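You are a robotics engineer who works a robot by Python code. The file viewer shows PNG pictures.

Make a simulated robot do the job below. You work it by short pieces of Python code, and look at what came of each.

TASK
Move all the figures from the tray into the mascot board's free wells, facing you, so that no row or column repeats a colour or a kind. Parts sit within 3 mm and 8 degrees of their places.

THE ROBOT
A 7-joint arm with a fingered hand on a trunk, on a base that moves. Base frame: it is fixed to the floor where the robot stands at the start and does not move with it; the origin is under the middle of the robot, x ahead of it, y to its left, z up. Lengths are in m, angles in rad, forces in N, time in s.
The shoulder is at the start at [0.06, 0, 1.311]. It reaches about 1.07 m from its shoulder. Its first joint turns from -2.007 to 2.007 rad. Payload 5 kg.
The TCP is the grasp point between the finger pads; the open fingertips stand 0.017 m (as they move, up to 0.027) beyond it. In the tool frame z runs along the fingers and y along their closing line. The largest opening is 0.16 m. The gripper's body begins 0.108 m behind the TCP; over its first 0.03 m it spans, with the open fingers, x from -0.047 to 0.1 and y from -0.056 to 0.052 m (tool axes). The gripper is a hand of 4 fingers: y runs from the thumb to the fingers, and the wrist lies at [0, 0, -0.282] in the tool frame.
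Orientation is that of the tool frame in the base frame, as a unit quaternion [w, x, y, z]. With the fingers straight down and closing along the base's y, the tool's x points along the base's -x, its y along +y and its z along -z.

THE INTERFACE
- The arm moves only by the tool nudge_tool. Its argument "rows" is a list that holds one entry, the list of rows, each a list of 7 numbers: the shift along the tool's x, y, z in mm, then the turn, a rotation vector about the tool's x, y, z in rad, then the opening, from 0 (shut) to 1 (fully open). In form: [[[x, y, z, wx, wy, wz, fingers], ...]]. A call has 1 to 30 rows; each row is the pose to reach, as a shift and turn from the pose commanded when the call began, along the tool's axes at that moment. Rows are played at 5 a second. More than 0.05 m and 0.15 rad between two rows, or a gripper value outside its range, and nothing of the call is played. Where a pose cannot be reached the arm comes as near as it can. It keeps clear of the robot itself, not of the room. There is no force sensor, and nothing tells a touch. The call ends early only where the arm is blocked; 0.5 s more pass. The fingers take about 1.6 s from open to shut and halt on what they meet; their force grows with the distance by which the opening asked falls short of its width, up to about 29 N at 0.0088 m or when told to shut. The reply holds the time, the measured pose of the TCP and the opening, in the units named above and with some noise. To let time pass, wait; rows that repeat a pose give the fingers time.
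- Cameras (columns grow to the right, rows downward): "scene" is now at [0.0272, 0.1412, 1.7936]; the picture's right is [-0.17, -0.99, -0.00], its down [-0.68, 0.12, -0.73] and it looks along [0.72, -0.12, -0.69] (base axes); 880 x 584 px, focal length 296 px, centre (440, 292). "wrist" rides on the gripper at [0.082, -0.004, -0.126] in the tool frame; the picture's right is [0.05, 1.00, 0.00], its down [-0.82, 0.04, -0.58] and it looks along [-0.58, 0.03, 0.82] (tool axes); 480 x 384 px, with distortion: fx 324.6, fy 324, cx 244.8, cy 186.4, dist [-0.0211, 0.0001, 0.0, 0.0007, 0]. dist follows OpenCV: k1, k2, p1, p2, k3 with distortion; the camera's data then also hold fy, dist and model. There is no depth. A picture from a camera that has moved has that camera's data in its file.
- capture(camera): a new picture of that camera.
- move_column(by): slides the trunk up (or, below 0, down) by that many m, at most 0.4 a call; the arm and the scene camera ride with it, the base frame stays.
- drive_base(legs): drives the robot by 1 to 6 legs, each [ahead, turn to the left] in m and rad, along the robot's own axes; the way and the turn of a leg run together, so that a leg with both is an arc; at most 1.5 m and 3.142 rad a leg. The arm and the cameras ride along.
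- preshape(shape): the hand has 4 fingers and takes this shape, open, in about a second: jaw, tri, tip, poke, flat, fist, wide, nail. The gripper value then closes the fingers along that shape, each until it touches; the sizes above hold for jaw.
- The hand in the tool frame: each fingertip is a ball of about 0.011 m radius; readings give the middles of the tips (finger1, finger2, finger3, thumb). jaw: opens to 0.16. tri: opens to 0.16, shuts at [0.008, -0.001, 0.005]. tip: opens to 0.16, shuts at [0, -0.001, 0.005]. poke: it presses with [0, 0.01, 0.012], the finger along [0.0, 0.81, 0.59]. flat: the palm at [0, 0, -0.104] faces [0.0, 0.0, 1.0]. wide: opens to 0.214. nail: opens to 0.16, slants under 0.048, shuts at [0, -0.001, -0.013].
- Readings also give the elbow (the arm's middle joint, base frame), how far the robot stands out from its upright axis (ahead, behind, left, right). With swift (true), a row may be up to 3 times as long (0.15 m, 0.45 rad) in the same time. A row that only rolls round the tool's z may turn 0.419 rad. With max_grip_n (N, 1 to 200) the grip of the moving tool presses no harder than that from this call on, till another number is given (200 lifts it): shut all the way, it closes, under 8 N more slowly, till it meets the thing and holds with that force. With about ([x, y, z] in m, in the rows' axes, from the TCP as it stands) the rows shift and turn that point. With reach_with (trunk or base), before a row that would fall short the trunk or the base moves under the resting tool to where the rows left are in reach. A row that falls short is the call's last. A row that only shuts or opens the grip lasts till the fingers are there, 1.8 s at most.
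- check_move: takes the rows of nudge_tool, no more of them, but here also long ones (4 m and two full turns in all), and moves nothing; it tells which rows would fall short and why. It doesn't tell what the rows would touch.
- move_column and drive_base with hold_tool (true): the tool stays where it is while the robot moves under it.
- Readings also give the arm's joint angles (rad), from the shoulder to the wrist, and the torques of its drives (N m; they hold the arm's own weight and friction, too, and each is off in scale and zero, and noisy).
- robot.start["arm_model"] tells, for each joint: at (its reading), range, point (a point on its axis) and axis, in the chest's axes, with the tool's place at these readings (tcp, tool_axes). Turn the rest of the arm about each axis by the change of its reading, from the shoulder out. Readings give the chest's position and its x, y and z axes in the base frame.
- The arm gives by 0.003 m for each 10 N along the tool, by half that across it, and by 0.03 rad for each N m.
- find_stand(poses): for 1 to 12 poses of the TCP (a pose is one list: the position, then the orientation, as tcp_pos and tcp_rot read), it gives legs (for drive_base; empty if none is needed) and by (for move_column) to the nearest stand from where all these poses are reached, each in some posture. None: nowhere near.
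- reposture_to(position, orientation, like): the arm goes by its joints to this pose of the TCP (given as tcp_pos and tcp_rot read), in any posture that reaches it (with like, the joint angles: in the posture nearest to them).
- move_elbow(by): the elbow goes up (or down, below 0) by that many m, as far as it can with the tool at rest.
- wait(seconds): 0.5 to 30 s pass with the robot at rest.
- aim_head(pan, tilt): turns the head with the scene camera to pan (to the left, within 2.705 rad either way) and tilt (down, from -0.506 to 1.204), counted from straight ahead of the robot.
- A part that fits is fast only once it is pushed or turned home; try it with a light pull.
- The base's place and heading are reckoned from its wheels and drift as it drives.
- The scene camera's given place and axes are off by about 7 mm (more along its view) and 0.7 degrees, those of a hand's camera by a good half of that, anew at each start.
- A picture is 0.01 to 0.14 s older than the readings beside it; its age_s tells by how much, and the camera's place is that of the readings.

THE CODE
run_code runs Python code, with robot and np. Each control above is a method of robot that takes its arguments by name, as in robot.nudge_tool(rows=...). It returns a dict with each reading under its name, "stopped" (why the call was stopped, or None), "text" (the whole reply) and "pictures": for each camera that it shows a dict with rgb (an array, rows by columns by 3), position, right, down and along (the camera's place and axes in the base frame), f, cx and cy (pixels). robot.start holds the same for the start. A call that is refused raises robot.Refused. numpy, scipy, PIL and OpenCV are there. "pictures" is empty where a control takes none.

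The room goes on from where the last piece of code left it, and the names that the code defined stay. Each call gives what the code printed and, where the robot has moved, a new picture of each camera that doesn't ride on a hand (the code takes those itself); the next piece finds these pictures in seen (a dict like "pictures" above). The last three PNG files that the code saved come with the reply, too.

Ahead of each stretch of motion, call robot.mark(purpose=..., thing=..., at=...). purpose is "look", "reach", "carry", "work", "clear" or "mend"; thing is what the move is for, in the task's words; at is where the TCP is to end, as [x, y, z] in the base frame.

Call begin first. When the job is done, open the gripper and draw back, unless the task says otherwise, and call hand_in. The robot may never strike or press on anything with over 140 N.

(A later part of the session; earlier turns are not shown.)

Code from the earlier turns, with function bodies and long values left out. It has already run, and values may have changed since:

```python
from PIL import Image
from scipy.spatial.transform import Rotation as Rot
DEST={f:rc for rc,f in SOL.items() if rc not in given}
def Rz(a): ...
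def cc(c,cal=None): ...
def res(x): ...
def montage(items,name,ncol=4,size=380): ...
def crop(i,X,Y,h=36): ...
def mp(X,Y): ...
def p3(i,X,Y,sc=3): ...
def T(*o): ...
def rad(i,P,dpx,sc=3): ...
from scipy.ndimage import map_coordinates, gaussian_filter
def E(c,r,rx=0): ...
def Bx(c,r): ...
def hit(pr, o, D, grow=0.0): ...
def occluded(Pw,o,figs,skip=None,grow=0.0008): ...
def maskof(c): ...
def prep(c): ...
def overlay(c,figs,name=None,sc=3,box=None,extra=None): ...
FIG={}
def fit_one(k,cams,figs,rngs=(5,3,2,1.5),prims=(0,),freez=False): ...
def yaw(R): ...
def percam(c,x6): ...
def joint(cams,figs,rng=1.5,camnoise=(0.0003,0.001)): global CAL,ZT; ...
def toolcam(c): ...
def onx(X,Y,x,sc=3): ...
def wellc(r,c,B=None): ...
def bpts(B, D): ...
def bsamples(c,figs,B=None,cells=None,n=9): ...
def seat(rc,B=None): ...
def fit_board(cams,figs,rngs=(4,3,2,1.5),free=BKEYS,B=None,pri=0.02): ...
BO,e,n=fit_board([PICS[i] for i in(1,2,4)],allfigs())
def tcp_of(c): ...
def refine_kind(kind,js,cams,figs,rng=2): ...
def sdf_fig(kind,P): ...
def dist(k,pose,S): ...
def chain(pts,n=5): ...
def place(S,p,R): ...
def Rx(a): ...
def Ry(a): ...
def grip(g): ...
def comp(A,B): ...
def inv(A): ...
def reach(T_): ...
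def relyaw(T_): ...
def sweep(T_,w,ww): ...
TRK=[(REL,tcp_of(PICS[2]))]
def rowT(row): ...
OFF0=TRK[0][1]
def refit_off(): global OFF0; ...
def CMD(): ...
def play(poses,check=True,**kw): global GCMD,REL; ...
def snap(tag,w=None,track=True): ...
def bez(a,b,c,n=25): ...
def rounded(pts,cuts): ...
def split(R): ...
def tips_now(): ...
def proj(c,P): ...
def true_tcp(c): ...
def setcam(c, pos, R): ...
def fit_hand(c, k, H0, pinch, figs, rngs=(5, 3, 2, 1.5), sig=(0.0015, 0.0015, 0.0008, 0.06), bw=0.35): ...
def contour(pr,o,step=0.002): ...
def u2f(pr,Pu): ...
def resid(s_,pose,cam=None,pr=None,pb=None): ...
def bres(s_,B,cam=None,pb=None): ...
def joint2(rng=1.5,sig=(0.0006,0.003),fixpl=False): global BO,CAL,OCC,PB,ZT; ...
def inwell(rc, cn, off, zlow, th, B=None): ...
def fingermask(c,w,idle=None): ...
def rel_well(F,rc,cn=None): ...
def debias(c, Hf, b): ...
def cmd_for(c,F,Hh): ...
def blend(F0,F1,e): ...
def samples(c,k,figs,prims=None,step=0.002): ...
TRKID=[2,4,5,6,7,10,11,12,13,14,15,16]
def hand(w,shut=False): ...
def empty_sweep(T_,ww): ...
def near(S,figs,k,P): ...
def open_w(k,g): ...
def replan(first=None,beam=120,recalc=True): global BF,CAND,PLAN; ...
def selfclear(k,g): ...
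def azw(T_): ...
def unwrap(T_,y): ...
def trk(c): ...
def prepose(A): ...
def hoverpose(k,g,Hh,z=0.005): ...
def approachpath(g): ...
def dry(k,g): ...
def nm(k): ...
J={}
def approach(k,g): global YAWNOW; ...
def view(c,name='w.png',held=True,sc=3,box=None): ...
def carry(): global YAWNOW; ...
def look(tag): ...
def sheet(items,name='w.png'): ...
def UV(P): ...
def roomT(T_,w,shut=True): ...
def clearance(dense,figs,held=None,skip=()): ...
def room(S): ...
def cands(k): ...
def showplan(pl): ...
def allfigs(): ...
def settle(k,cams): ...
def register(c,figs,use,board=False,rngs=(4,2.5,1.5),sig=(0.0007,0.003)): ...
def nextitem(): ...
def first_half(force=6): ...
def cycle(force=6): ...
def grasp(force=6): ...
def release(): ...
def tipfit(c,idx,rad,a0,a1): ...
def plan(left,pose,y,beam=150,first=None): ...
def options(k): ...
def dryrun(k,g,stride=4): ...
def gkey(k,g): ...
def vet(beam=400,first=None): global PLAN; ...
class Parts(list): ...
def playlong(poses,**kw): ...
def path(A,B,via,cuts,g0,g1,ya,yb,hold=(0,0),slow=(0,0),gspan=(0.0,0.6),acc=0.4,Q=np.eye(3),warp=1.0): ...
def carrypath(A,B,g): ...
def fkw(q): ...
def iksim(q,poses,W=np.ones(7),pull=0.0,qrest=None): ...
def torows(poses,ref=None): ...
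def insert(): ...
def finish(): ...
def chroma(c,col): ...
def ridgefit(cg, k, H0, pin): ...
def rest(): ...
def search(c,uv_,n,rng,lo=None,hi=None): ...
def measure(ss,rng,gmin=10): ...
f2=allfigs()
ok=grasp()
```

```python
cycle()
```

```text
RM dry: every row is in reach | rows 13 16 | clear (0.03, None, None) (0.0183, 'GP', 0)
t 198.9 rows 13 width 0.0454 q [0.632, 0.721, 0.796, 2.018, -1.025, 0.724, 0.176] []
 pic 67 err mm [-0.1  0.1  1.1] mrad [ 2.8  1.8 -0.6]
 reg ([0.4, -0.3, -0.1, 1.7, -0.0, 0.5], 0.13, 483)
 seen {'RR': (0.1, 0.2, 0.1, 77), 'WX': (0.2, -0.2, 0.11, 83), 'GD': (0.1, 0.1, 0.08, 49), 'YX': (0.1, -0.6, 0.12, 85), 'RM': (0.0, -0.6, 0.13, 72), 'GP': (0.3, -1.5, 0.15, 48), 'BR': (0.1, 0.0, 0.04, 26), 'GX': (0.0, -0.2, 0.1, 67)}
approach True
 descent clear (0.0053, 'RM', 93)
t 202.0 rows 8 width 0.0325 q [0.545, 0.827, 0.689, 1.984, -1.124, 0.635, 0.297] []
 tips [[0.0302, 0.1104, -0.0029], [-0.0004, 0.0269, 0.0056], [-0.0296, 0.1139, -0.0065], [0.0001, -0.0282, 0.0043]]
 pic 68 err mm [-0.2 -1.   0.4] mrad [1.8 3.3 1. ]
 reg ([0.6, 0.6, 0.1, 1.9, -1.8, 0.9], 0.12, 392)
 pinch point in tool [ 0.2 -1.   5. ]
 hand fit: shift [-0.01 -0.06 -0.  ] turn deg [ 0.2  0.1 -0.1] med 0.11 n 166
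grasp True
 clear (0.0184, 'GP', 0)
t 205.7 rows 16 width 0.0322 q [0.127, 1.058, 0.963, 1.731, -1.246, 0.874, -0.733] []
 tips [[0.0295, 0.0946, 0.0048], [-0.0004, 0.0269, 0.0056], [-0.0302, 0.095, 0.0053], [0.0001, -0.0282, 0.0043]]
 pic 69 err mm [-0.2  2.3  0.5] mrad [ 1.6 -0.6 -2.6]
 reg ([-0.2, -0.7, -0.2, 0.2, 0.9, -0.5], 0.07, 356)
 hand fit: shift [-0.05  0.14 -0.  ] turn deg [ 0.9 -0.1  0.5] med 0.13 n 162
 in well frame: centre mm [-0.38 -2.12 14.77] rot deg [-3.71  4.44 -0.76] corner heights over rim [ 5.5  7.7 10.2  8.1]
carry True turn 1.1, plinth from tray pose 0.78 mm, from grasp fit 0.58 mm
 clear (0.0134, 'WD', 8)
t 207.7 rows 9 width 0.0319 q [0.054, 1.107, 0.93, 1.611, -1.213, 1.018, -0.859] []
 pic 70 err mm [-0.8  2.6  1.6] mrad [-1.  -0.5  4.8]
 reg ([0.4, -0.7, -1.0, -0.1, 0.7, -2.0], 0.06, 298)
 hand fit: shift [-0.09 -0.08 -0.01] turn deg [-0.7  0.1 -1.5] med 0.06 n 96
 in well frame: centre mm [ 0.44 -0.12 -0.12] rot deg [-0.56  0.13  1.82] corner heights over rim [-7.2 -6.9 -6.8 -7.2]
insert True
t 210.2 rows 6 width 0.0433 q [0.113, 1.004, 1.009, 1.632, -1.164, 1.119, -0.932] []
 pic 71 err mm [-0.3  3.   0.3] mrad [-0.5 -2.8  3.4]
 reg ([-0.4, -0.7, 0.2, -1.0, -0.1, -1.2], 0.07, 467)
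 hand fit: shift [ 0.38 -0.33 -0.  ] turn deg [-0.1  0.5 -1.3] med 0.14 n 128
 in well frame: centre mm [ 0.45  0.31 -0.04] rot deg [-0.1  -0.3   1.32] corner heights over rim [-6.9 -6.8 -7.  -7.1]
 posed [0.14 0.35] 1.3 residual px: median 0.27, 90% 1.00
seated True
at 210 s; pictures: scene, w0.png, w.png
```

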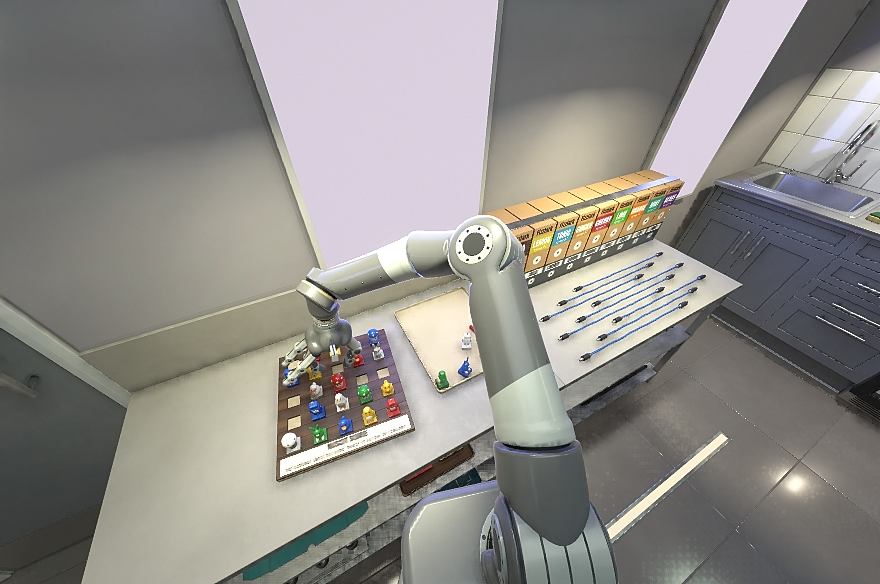

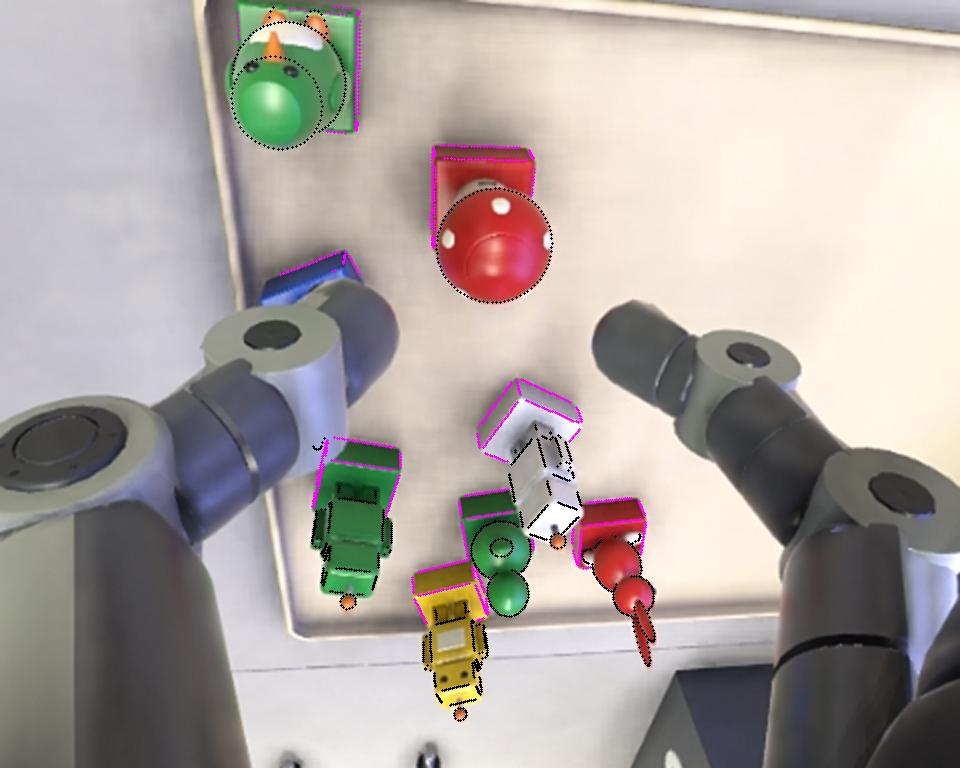

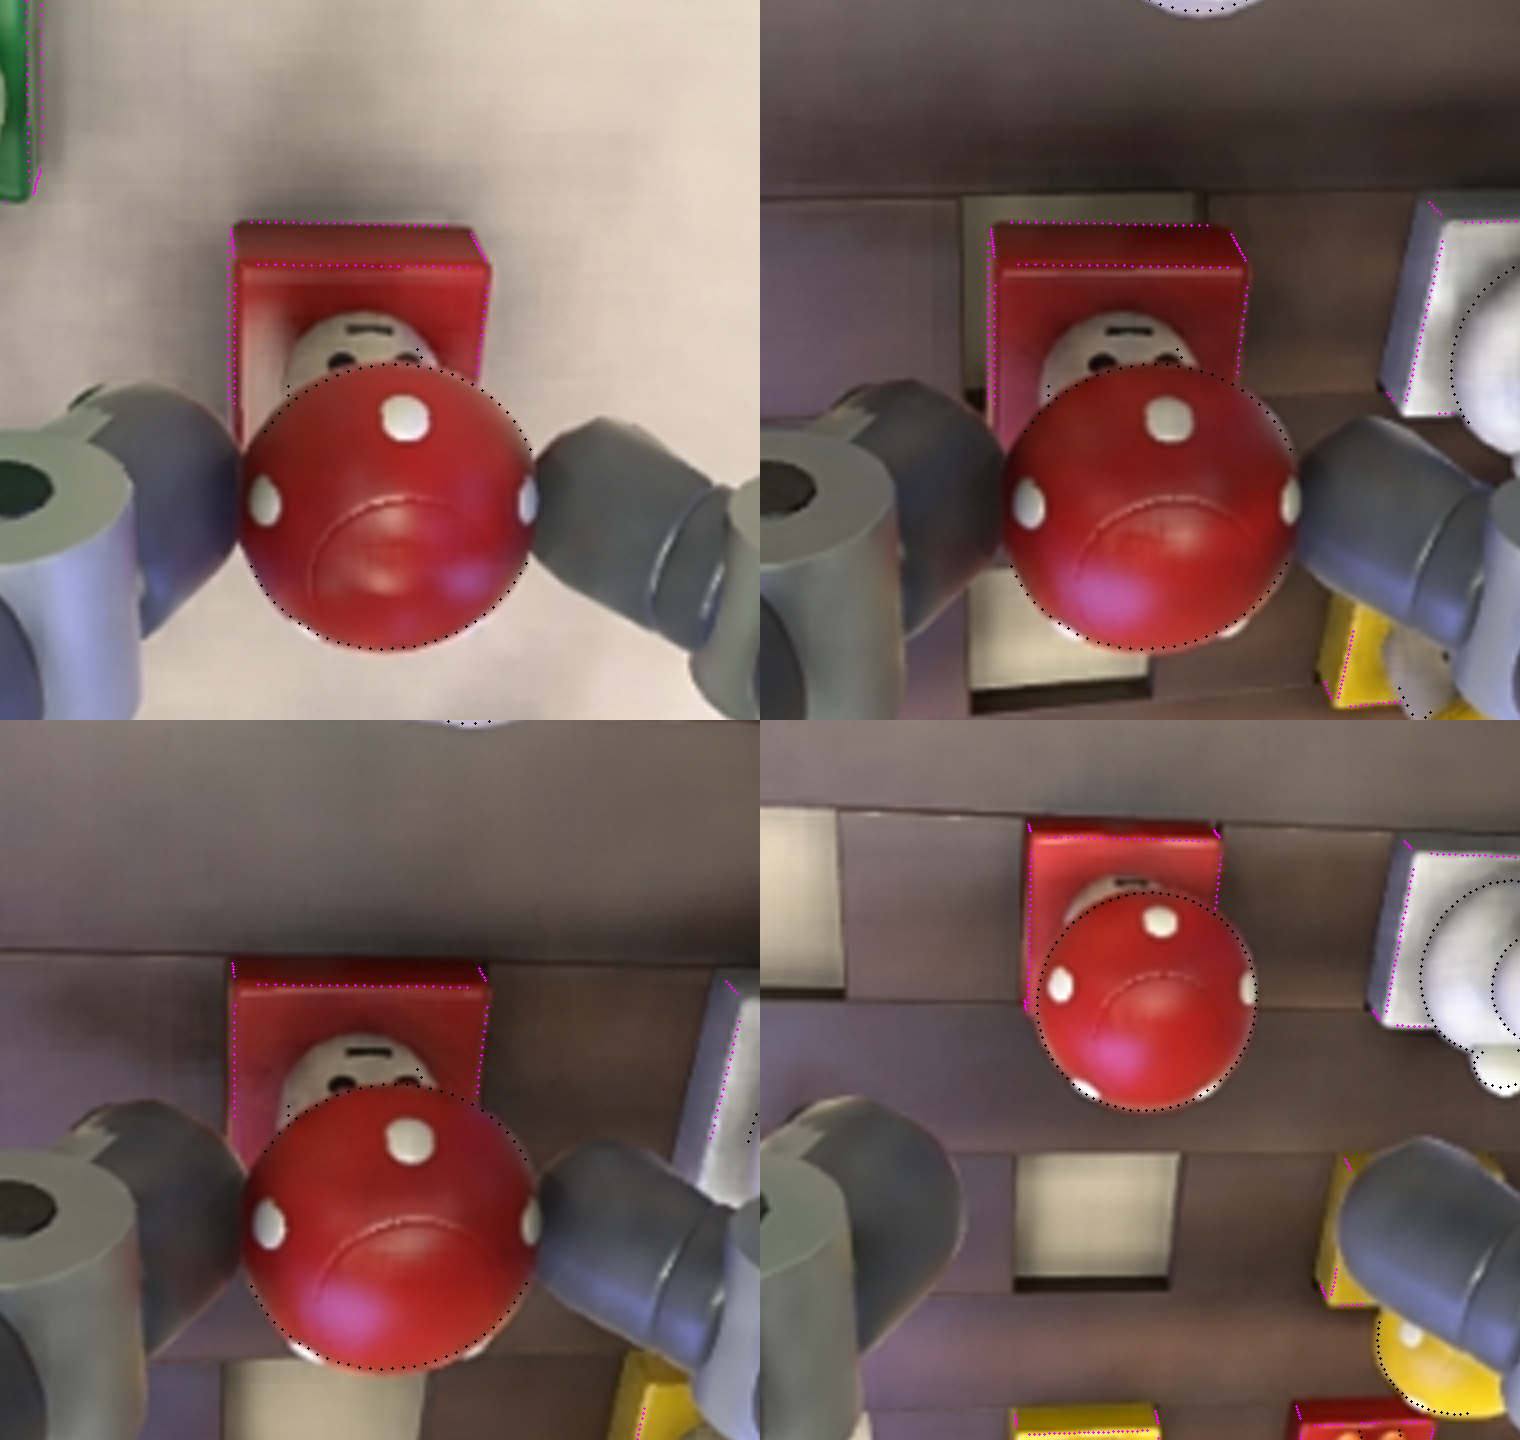

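```python
for (rel,m),i in list(zip(TRK,TRKID))[-16:]:
    c_=comp(OFF0,rel);print(i,np.round((m[0]-c_[0])*1000,1),np.round(Rot.from_matrix(m[1]@c_[1].T).as_rotvec()*1000,1))
TRK[:]=TRK[-20:];TRKID[:]=TRKID[-20:];refit_off()
print([np.round((m[0]-comp(OFF0,rel)[0])*1000,1).tolist() for rel,m in TRK[-8:]])
cycle()
```

```text
56 [-0.7 -0.3 -0.2] [-5.8 -0.9 -0.8]
57 [-1.8 -0.1 -0.1] [-0.5 -1.   3.9]
58 [-1.   0.2  0.2] [2.4 0.  5.6]
59 [ 0.4  0.3 -0.7] [ 4.4  3.3 -1.8]
60 [-0.5  0.2  0.4] [-5.   0.4 -3.3]
61 [-0.2 -0.4  0.9] [-3.7 -2.8 -3.4]
62 [-1.1  0.2  0. ] [-0.6  3.3 -0.7]
63 [-0.9 -0.9  0.1] [ 2.4  3.2 -1.8]
64 [-0.4 -0.6  0.4] [-1.6  1.5 -5.7]
65 [ 0.4 -0.1  1.3] [ 2.5 -0.8 -0.4]
66 [-2.3  0.3  0.1] [ 4.2 -1.   0.1]
67 [ 0.3 -0.1  0.9] [ 4.4  1.7 -0.2]
68 [ 0.5 -0.4  0.5] [3.6 1.5 1.8]
69 [-0.4  1.6  0.2] [ 1.8  0.3 -3.2]
70 [-0.4  1.9  0.6] [-1.2  0.3  2.7]
71 [-0.6  2.2  0.5] [-1.6 -2.8  2.2]
[[-0.2, -0.6, 0.0], [0.7, -0.0, 0.9], [-2.1, 0.4, -0.3], [0.7, -0.2, 0.6], [0.9, -0.4, 0.2], [-0.0, 1.6, -0.2], [-0.1, 1.9, 0.2], [-0.3, 2.2, 0.2]]
GP dry: every row is in reach | rows 13 16 | clear (0.0287, 'GP', 297) (0.0215, 'GM', 297)
t 213.3 rows 13 width 0.0342 q [0.569, 0.665, 0.789, 2.1, -0.972, 0.805, 0.262] []
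 pic 72 err mm [0.3 0.7 2.1] mrad [-1.6  2.8  3.4]
 reg ([0.3, -1.2, -0.8, 4.1, 1.1, -0.5], 0.11, 394)
 seen {'WX': (0.1, 0.8, 0.06, 39), 'GD': (0.1, 0.1, 0.16, 70), 'YX': (0.0, -0.6, 0.09, 87), 'GP': (0.2, 0.5, 0.13, 53), 'BR': (0.1, -0.3, 0.09, 88), 'GX': (0.0, -0.5, 0.12, 74)}
approach True
 descent clear (0.0055, 'GP', 93)
t 216.4 rows 7 width 0.0197 q [0.489, 0.749, 0.688, 2.094, -1.044, 0.709, 0.365] []
 tips [[0.0302, 0.113, -0.0059], [-0.0003, 0.0194, 0.0064], [-0.0299, 0.1113, -0.0041], [-0.0003, -0.0232, 0.0036]]
 pic 73 err mm [-0.7 -0.4 -0.6] mrad [-2.8  2.5  5.2]
 reg ([1.2, 0.2, 0.1, 0.8, -1.5, -0.7], 0.13, 323)
 pinch point in tool [-0.1 -1.   3.8]
 hand fit: shift [ 0.34 -0.48  0.  ] turn deg [-0.   1.8 -2. ] med 0.08 n 96
grasp True
 clear (0.0232, 'GM', 297)
t 220.1 rows 16 width 0.0196 q [0.323, 0.939, 0.925, 1.869, -1.286, 0.873, -0.791] []
 tips [[0.0299, 0.0949, 0.0055], [-0.0003, 0.0194, 0.0064], [-0.0306, 0.1084, -0.0022], [-0.0003, -0.0232, 0.0036]]
 pic 74 err mm [0.6 0.5 0.7] mrad [ 1.4 -0.7  2.5]
 reg ([0.2, -0.5, -0.4, 0.1, -0.2, -5.0], 0.07, 183)
 hand fit: shift [-0.35 -0.71 -0.  ] turn deg [ 1.1 -1.1  0.9] med 0.09 n 98
 in well frame: centre mm [-3.43  0.35 14.88] rot deg [-3.52  5.57 -1.12] corner heights over rim [ 5.3  7.4 10.6  8.5]
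carry True turn 1.8, plinth from tray pose 2.32 mm, from grasp fit 2.24 mm
at 220 s; pictures: scene, w0.png, w.png
```

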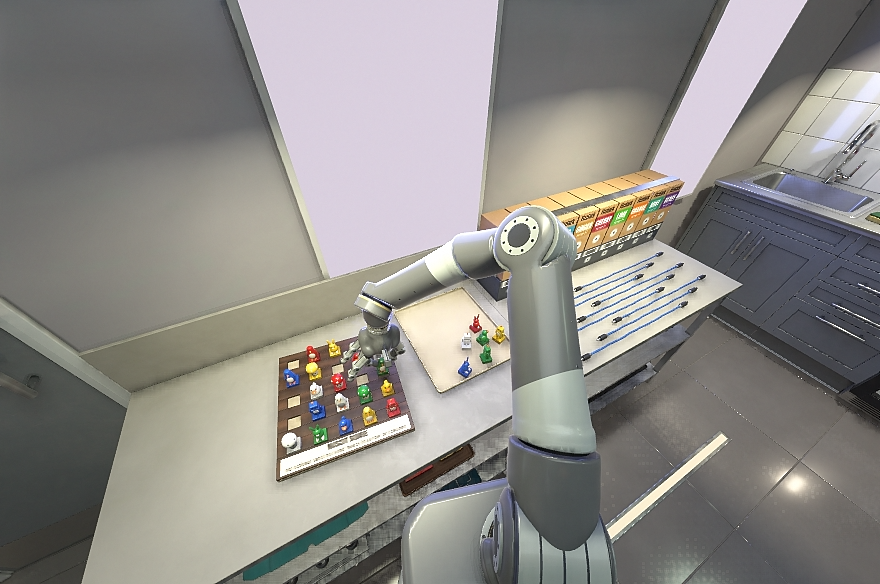

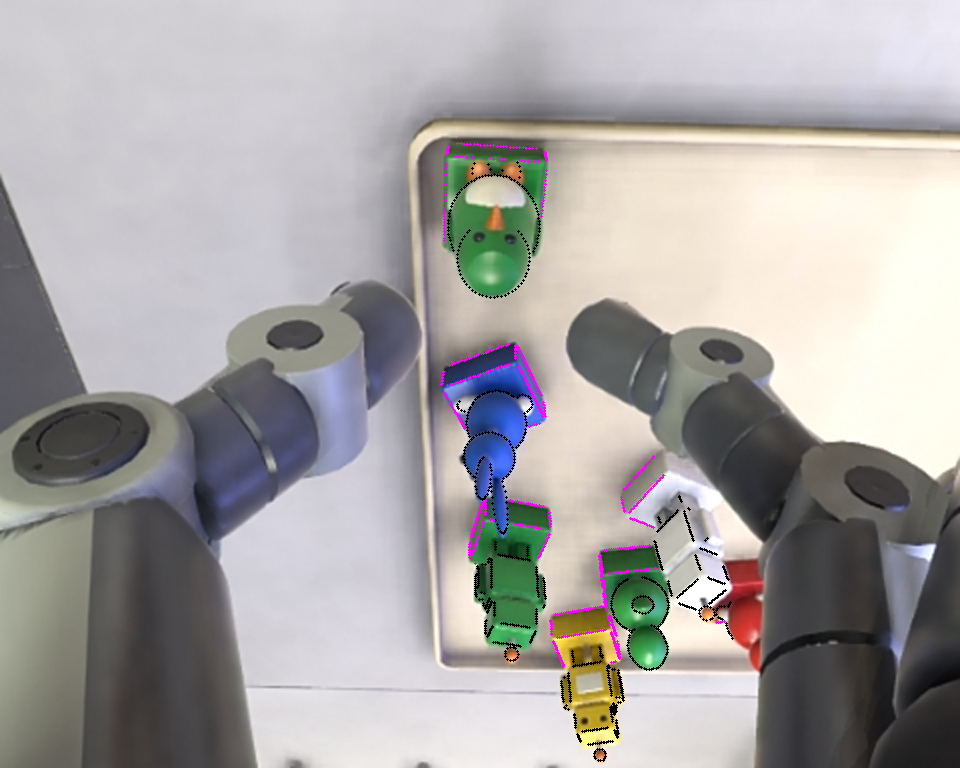

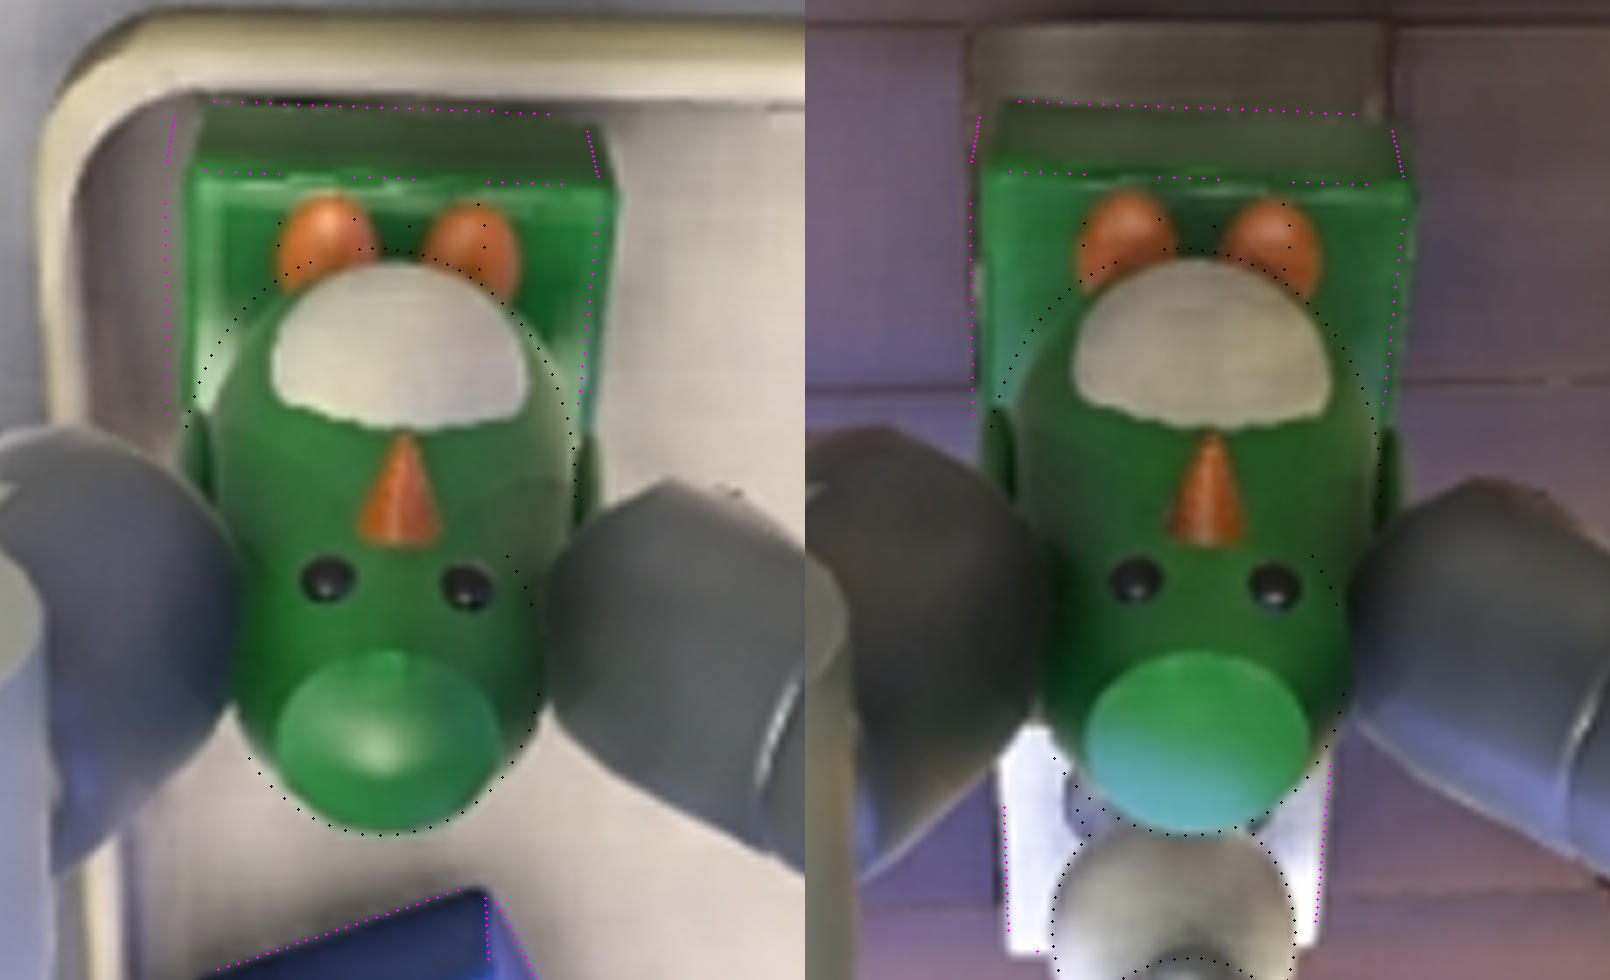

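```python
k=J['k'];c=J['hover'];cg=chroma(c,k[0])
rel_well(comp(c['tcp'],J['H0']),DEST[k])
J['H']=fit_hand(cg,k,J['H0'],J['pin'],allfigs(),rngs=(3,2,1.5),sig=(0.0008,0.0008,0.00004,0.03));rel_well(comp(c['tcp'],J['H']),DEST[k])
sb=bsamples(c,{**allfigs(),k:comp(c['tcp'],J['H'])},cells=[DEST[k]],n=25);figs={**allfigs(),k:comp(c['tcp'],J['H'])}
a=overlay(cg,figs,None,7,(190,75,305,220));b=overlay(c,figs,None,7,(190,75,305,220),bpts(BO,np.array([[*DEST[k],a_,b_,0] for e in np.linspace(-1,1,15) for a_,b_ in((-1,e),(e,1),(e,-1))],float)))
M=Image.new('RGB',(1610,1015));M.paste(a,(0,0));M.paste(b,(805,0));M.save('w.png')
```

```text
in well frame: centre mm [-4.14 -1.85 15.12] rot deg [-4.65  6.25 -2.22] corner heights over rim [ 5.   7.8 11.4  8.6]
 hand fit: shift [ 0.07 -0.19  0.  ] turn deg [ 1.5  0.2 -0.2] med 0.14 n 129
 in well frame: centre mm [-3.84 -0.28 14.97] rot deg [-3.19  6.04 -2.09] corner heights over rim [ 5.3  7.3 10.8  8.8]
at 220 s; pictures: w.png
```

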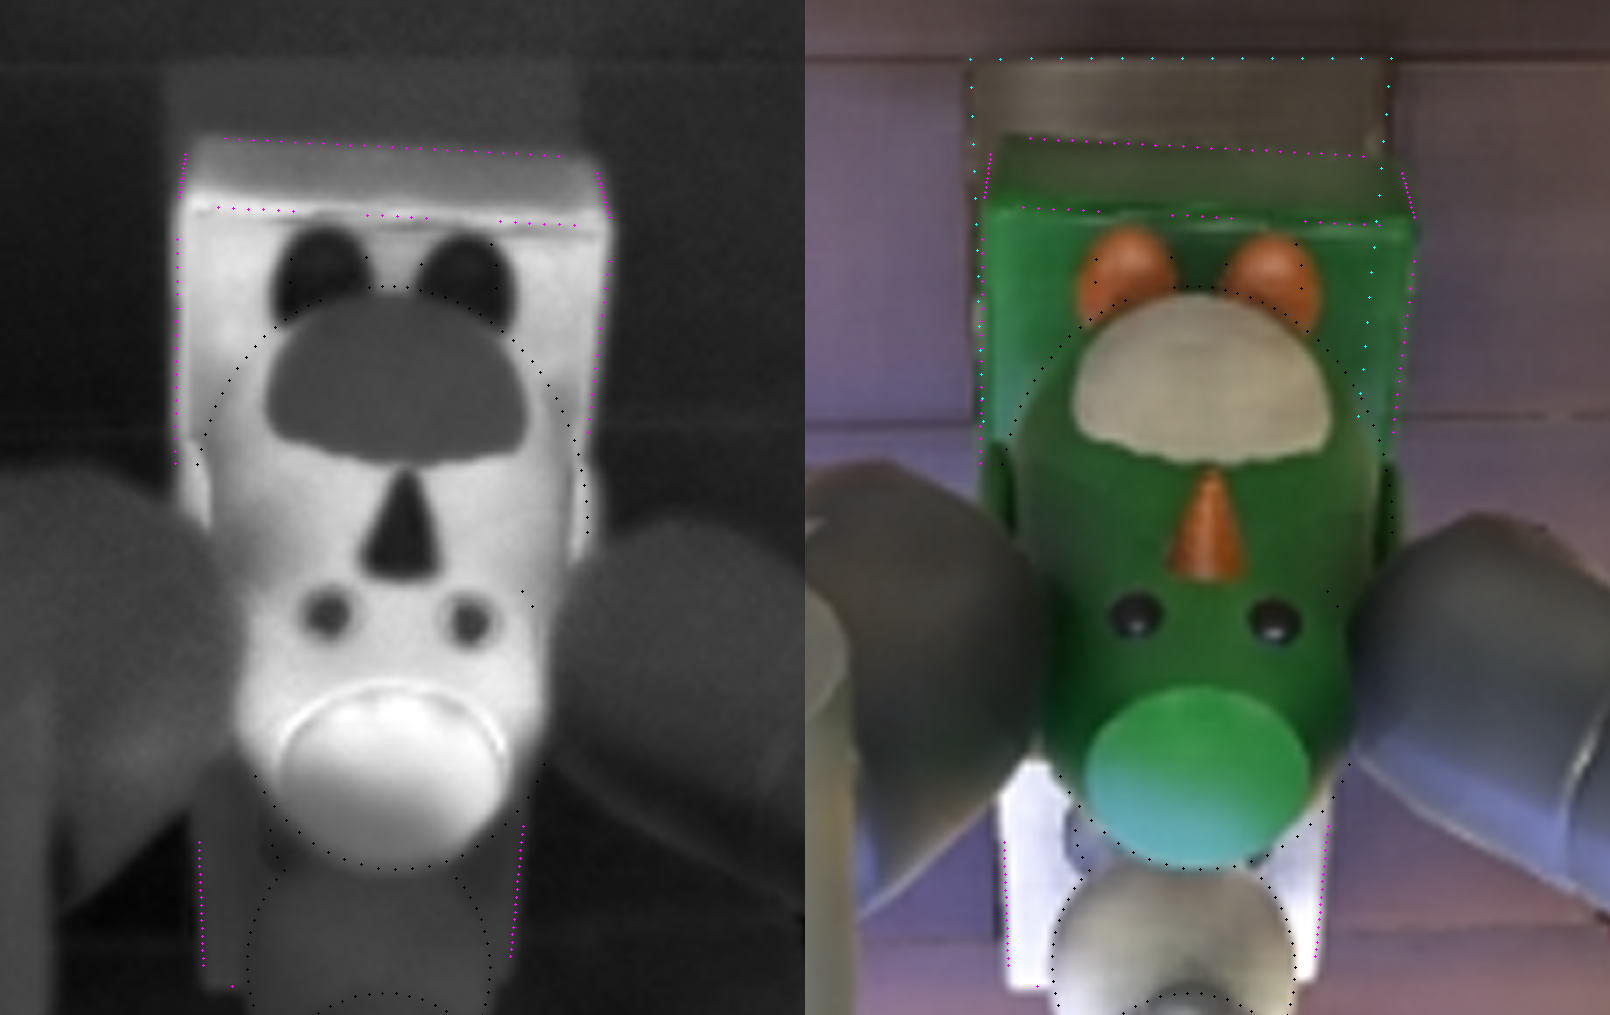

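```python
r=finish()
print(r)
```

```text
clear (0.0119, 'RM', 8)
t 222.2 rows 9 width 0.0199 q [0.239, 1.002, 0.888, 1.74, -1.243, 1.042, -0.958] []
 pic 75 err mm [0.3 0.5 1.1] mrad [-3.1  1.9  1.6]
 reg ([0.0, 0.1, 0.3, 1.1, -1.5, -2.3], 0.09, 200)
 hand fit: shift [-0.33 -0.04 -0.  ] turn deg [-0.  -0.5 -1.4] med 0.09 n 93
 in well frame: centre mm [0.34 0.27 0.6 ] rot deg [0.19 0.51 1.49] corner heights over rim [-6.4 -6.5 -6.2 -6.1]
insert True
t 224.3 rows 5 width 0.0302 q [0.284, 0.916, 0.965, 1.745, -1.194, 1.138, -1.033] []
 pic 76 err mm [ 1.9  2.7 -0.1] mrad [-2.8  1.6  0.8]
 reg ([-1.2, -1.3, 0.4, -1.7, -0.3, -0.8], 0.06, 332)
 hand fit: shift [-0.98 -0.21  0.  ] turn deg [-0.5 -1.8 -0.7] med 0.12 n 142
 in well frame: centre mm [-1.45  0.06  0.01] rot deg [-0.55  1.8   0.67] corner heights over rim [-7.6 -7.3 -6.2 -6.5]
 posed [0.36 0.28] 0.5 residual px: median 0.39, 90% 1.49
seated True
True
at 224 s; pictures: scene, w.png
```

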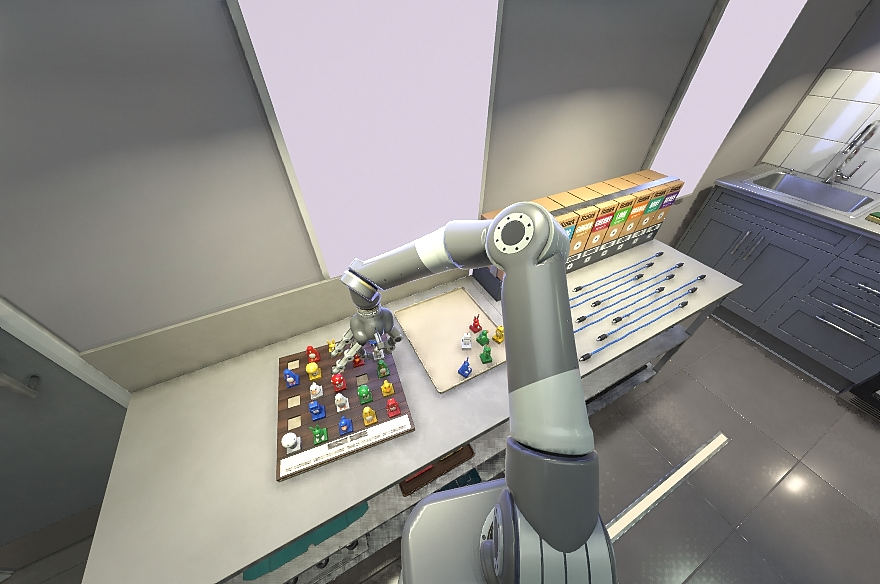

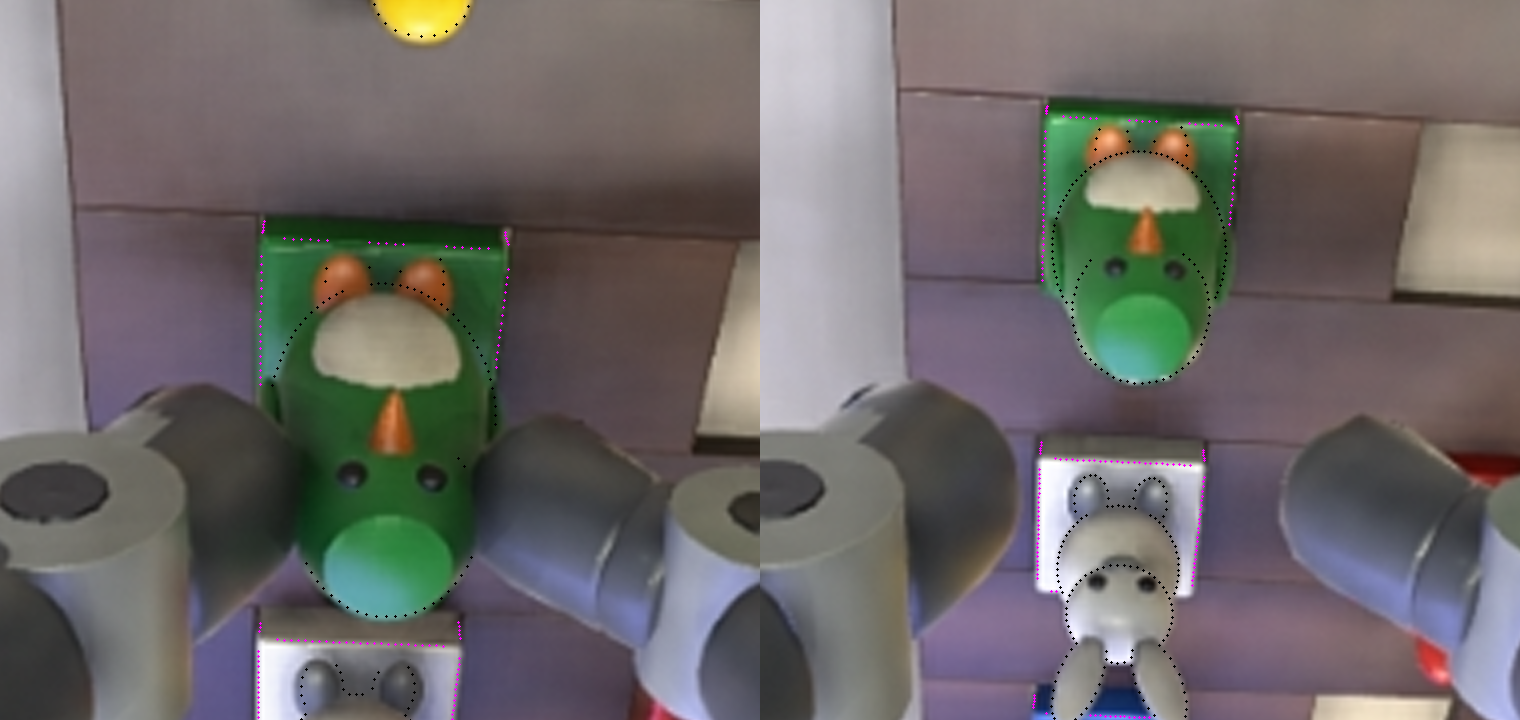

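```python
print(list(FIG.keys()), nextitem())
r=cycle()
print(r)
```

```text
['RR', 'WX', 'GD', 'YX', 'BR', 'GX'] ('BR', {'a': -40, 'p': (2.0, 0, 46.6), 'w': 0.019600000000000003, 'tx': 4, 'ty': 0, 'A': (array([ 0.5954, -0.3761,  0.8773]), array([[-0.9142,  0.4042,  0.0283],
       [ 0.4052,  0.912 ,  0.0638],
       [ 0.    ,  0.0698, -0.9976]])), 'B': (array([ 0.7621, -0.0901,  0.886 ]), array([[-0.5642,  0.8236,  0.0576],
       [ 0.8257,  0.5628,  0.0394],
       [ 0.    ,  0.0698, -0.9976]])), 'ya': np.float64(3.294977028506537), 'yb': np.float64(2.1138634159417724), 'ww': 0.0296, 'cn': (1, 1), 'ca': {'RM': 0.005285795211711249, 'GP': -0.012110347903255223}, 'cb': {'GX': -0.004540026005854417, 'RM': 0.010905844516883343, 'YM': 0.00972089701764316}, 'rm': 0.025028090553917193, 'c0': 0.5800000000000001})
BR dry: every row is in reach | rows 9 15 | clear (0.0196, 'BR', 297) (0.0218, 'RM', 297)
t 226.6 rows 9 width 0.0317 q [0.906, 0.834, 0.974, 2.009, -1.126, 0.944, -1.281] []
 pic 77 err mm [ 1.1  0.5 -0. ] mrad [ 3.2 -0.6 -2.5]
 reg ([0.0, -0.7, -0.0, -0.6, 0.6, 1.3], 0.09, 213)
 seen {'RR': (0.1, 0.2, 0.03, 43), 'WX': (0.1, -0.3, 0.07, 36), 'BR': (0.0, 0.1, 0.08, 83), 'GX': (0.1, 0.4, 0.13, 64)}
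approach True
 descent clear (0.0052, 'BR', 54)
t 229.4 rows 8 width 0.0173 q [0.84, 0.922, 0.883, 2.005, -1.213, 0.855, -1.176] []
 tips [[0.031, 0.1193, -0.0104], [-0.0001, 0.0178, 0.0059], [-0.0304, 0.1172, -0.0088], [0.0002, -0.0217, 0.0039]]
 pic 78 err mm [ 0.7  0.6 -0.6] mrad [ 1.8 -0.7 -2.8]
 reg ([-0.2, -0.6, 0.6, 1.0, 0.7, 1.4], 0.1, 135)
 pinch point in tool [-0.2 -0.8  5. ]
 hand fit: shift [-0.06  0.32 -0.  ] turn deg [-0.6  0.6  1.2] med 0.11 n 189
grasp True
 clear (0.02, 'RM', 297)
t 233.0 rows 15 width 0.0159 q [0.134, 0.908, 0.81, 1.84, -1.161, 0.749, -0.061] []
 tips [[0.0301, 0.0945, 0.0047], [-0.0001, 0.0178, 0.0059], [-0.0301, 0.0963, 0.004], [0.0002, -0.0217, 0.0039]]
 pic 79 err mm [-0.2  0.  -0.6] mrad [-0.2 -0.7  1.8]
 reg ([0.3, 0.0, -0.1, 0.7, -0.3, -0.3], 0.05, 294)
 hand fit: shift [-0.11 -0.06  0.  ] turn deg [1.2 0.  0.1] med 0.08 n 181
 in well frame: centre mm [-0.71 -0.55 13.7 ] rot deg [-3.67  3.77 -0.05] corner heights over rim [4.6 6.8 9.  6.8]
carry True turn 1.2, plinth from tray pose 0.46 mm, from grasp fit 1.02 mm
False
at 233 s; pictures: scene, w0.png, w.png
```

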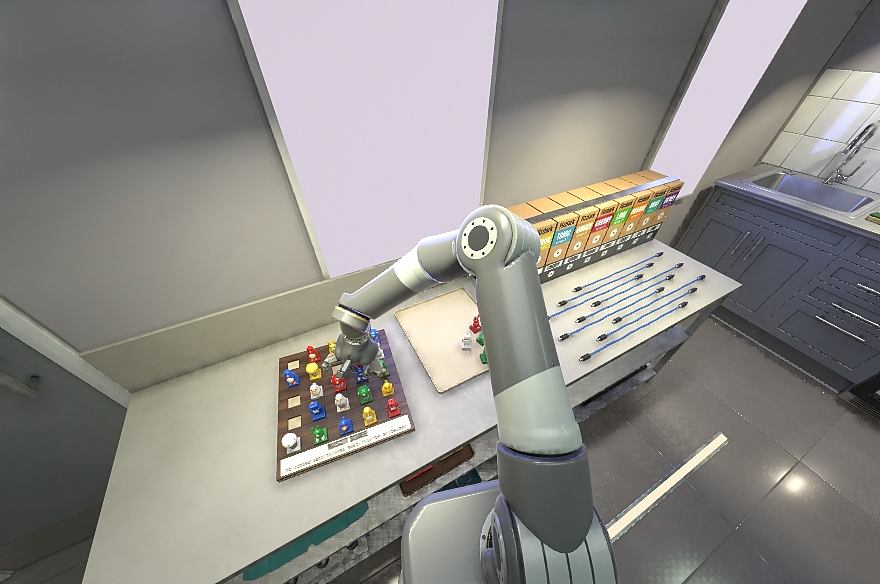

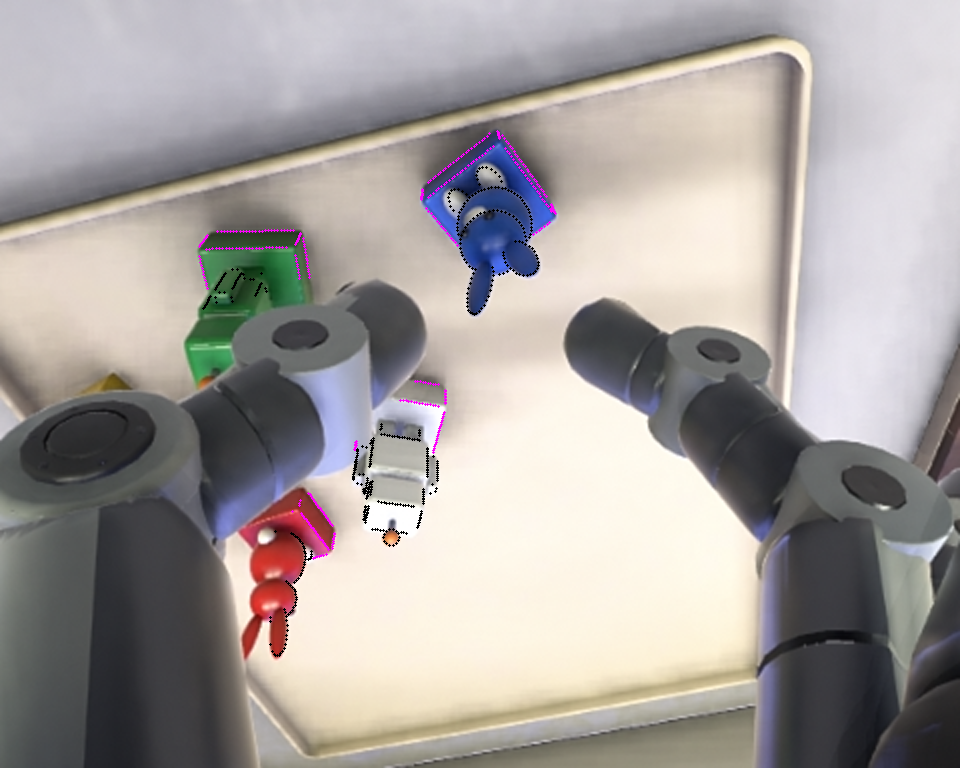

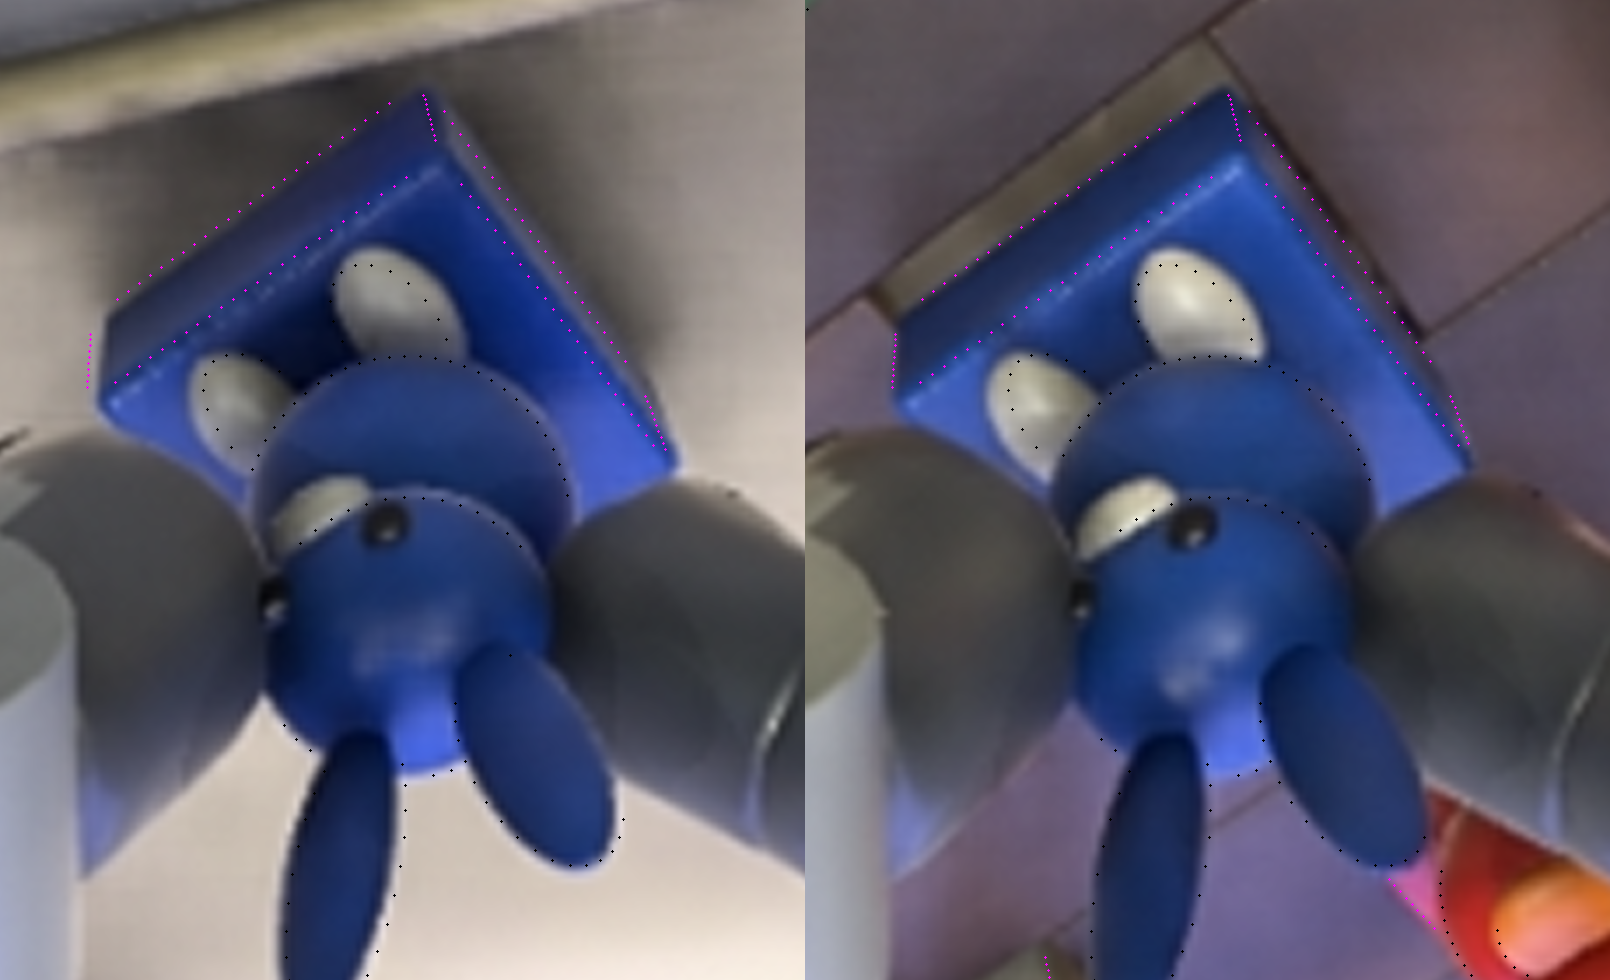

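```python
k=J['k']
H2=fit_hand(chroma(J['hover'],k[0]),k,J['H0'],J['pin'],allfigs(),rngs=(3,2,1.5),sig=(0.0008,0.0008,0.00004,0.03))
rel_well(comp(J['hover']['tcp'],H2),DEST[k])
rel_well(comp(J['hover']['tcp'],J['H']),DEST[k])
import inspect
```

```text
hand fit: shift [ 0.21  0.49 -0.  ] turn deg [0.4 0.1 1. ] med 0.14 n 159
 in well frame: centre mm [-1.04 -0.78 13.78] rot deg [-3.43  4.38  0.19] corner heights over rim [4.6 6.6 9.1 7.1]
 in well frame: centre mm [-0.71 -0.55 13.7 ] rot deg [-3.67  3.77 -0.05] corner heights over rim [4.6 6.8 9.  6.8]
at 233 s; pictures: none, as the robot has not moved
```

```python
r=finish(); print(r)
```

```text
clear (0.0092, 'RM', 7)
t 235.1 rows 9 width 0.0159 q [0.061, 0.955, 0.777, 1.745, -1.148, 0.88, -0.138] []
 pic 80 err mm [0.1 1.  0.7] mrad [-4.7 -0.3  2.1]
 reg ([0.1, -0.3, -0.5, 0.2, 0.7, -0.3], 0.04, 269)
 hand fit: shift [0.   0.01 0.  ] turn deg [-0.1  0.4  0.9] med 0.09 n 137
 in well frame: centre mm [ 0.86 -0.03  0.47] rot deg [-0.05 -0.31 -0.87] corner heights over rim [-6.4 -6.3 -6.5 -6.5]
insert True
t 237.6 rows 6 width 0.0284 q [0.131, 0.846, 0.873, 1.768, -1.082, 0.988, -0.232] []
 pic 81 err mm [-0.7  1.6  0.9] mrad [-0.5  1.9  1.8]
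 reg ([-0.4, -0.3, 0.2, -0.1, 0.9, -0.3], 0.04, 402)
 hand fit: shift [ 0.11 -0.63  0.  ] turn deg [ 0.1  0.1 -0.1] med 0.11 n 200
 in well frame: centre mm [ 0.51  0.42 -0.05] rot deg [-0.   -0.12  0.08] corner heights over rim [-6.9 -6.9 -7.  -7. ]
 posed [0.49 0.47] -0.1 residual px: median 0.15, 90% 0.52
seated True
True
at 238 s; pictures: scene, w.png
```

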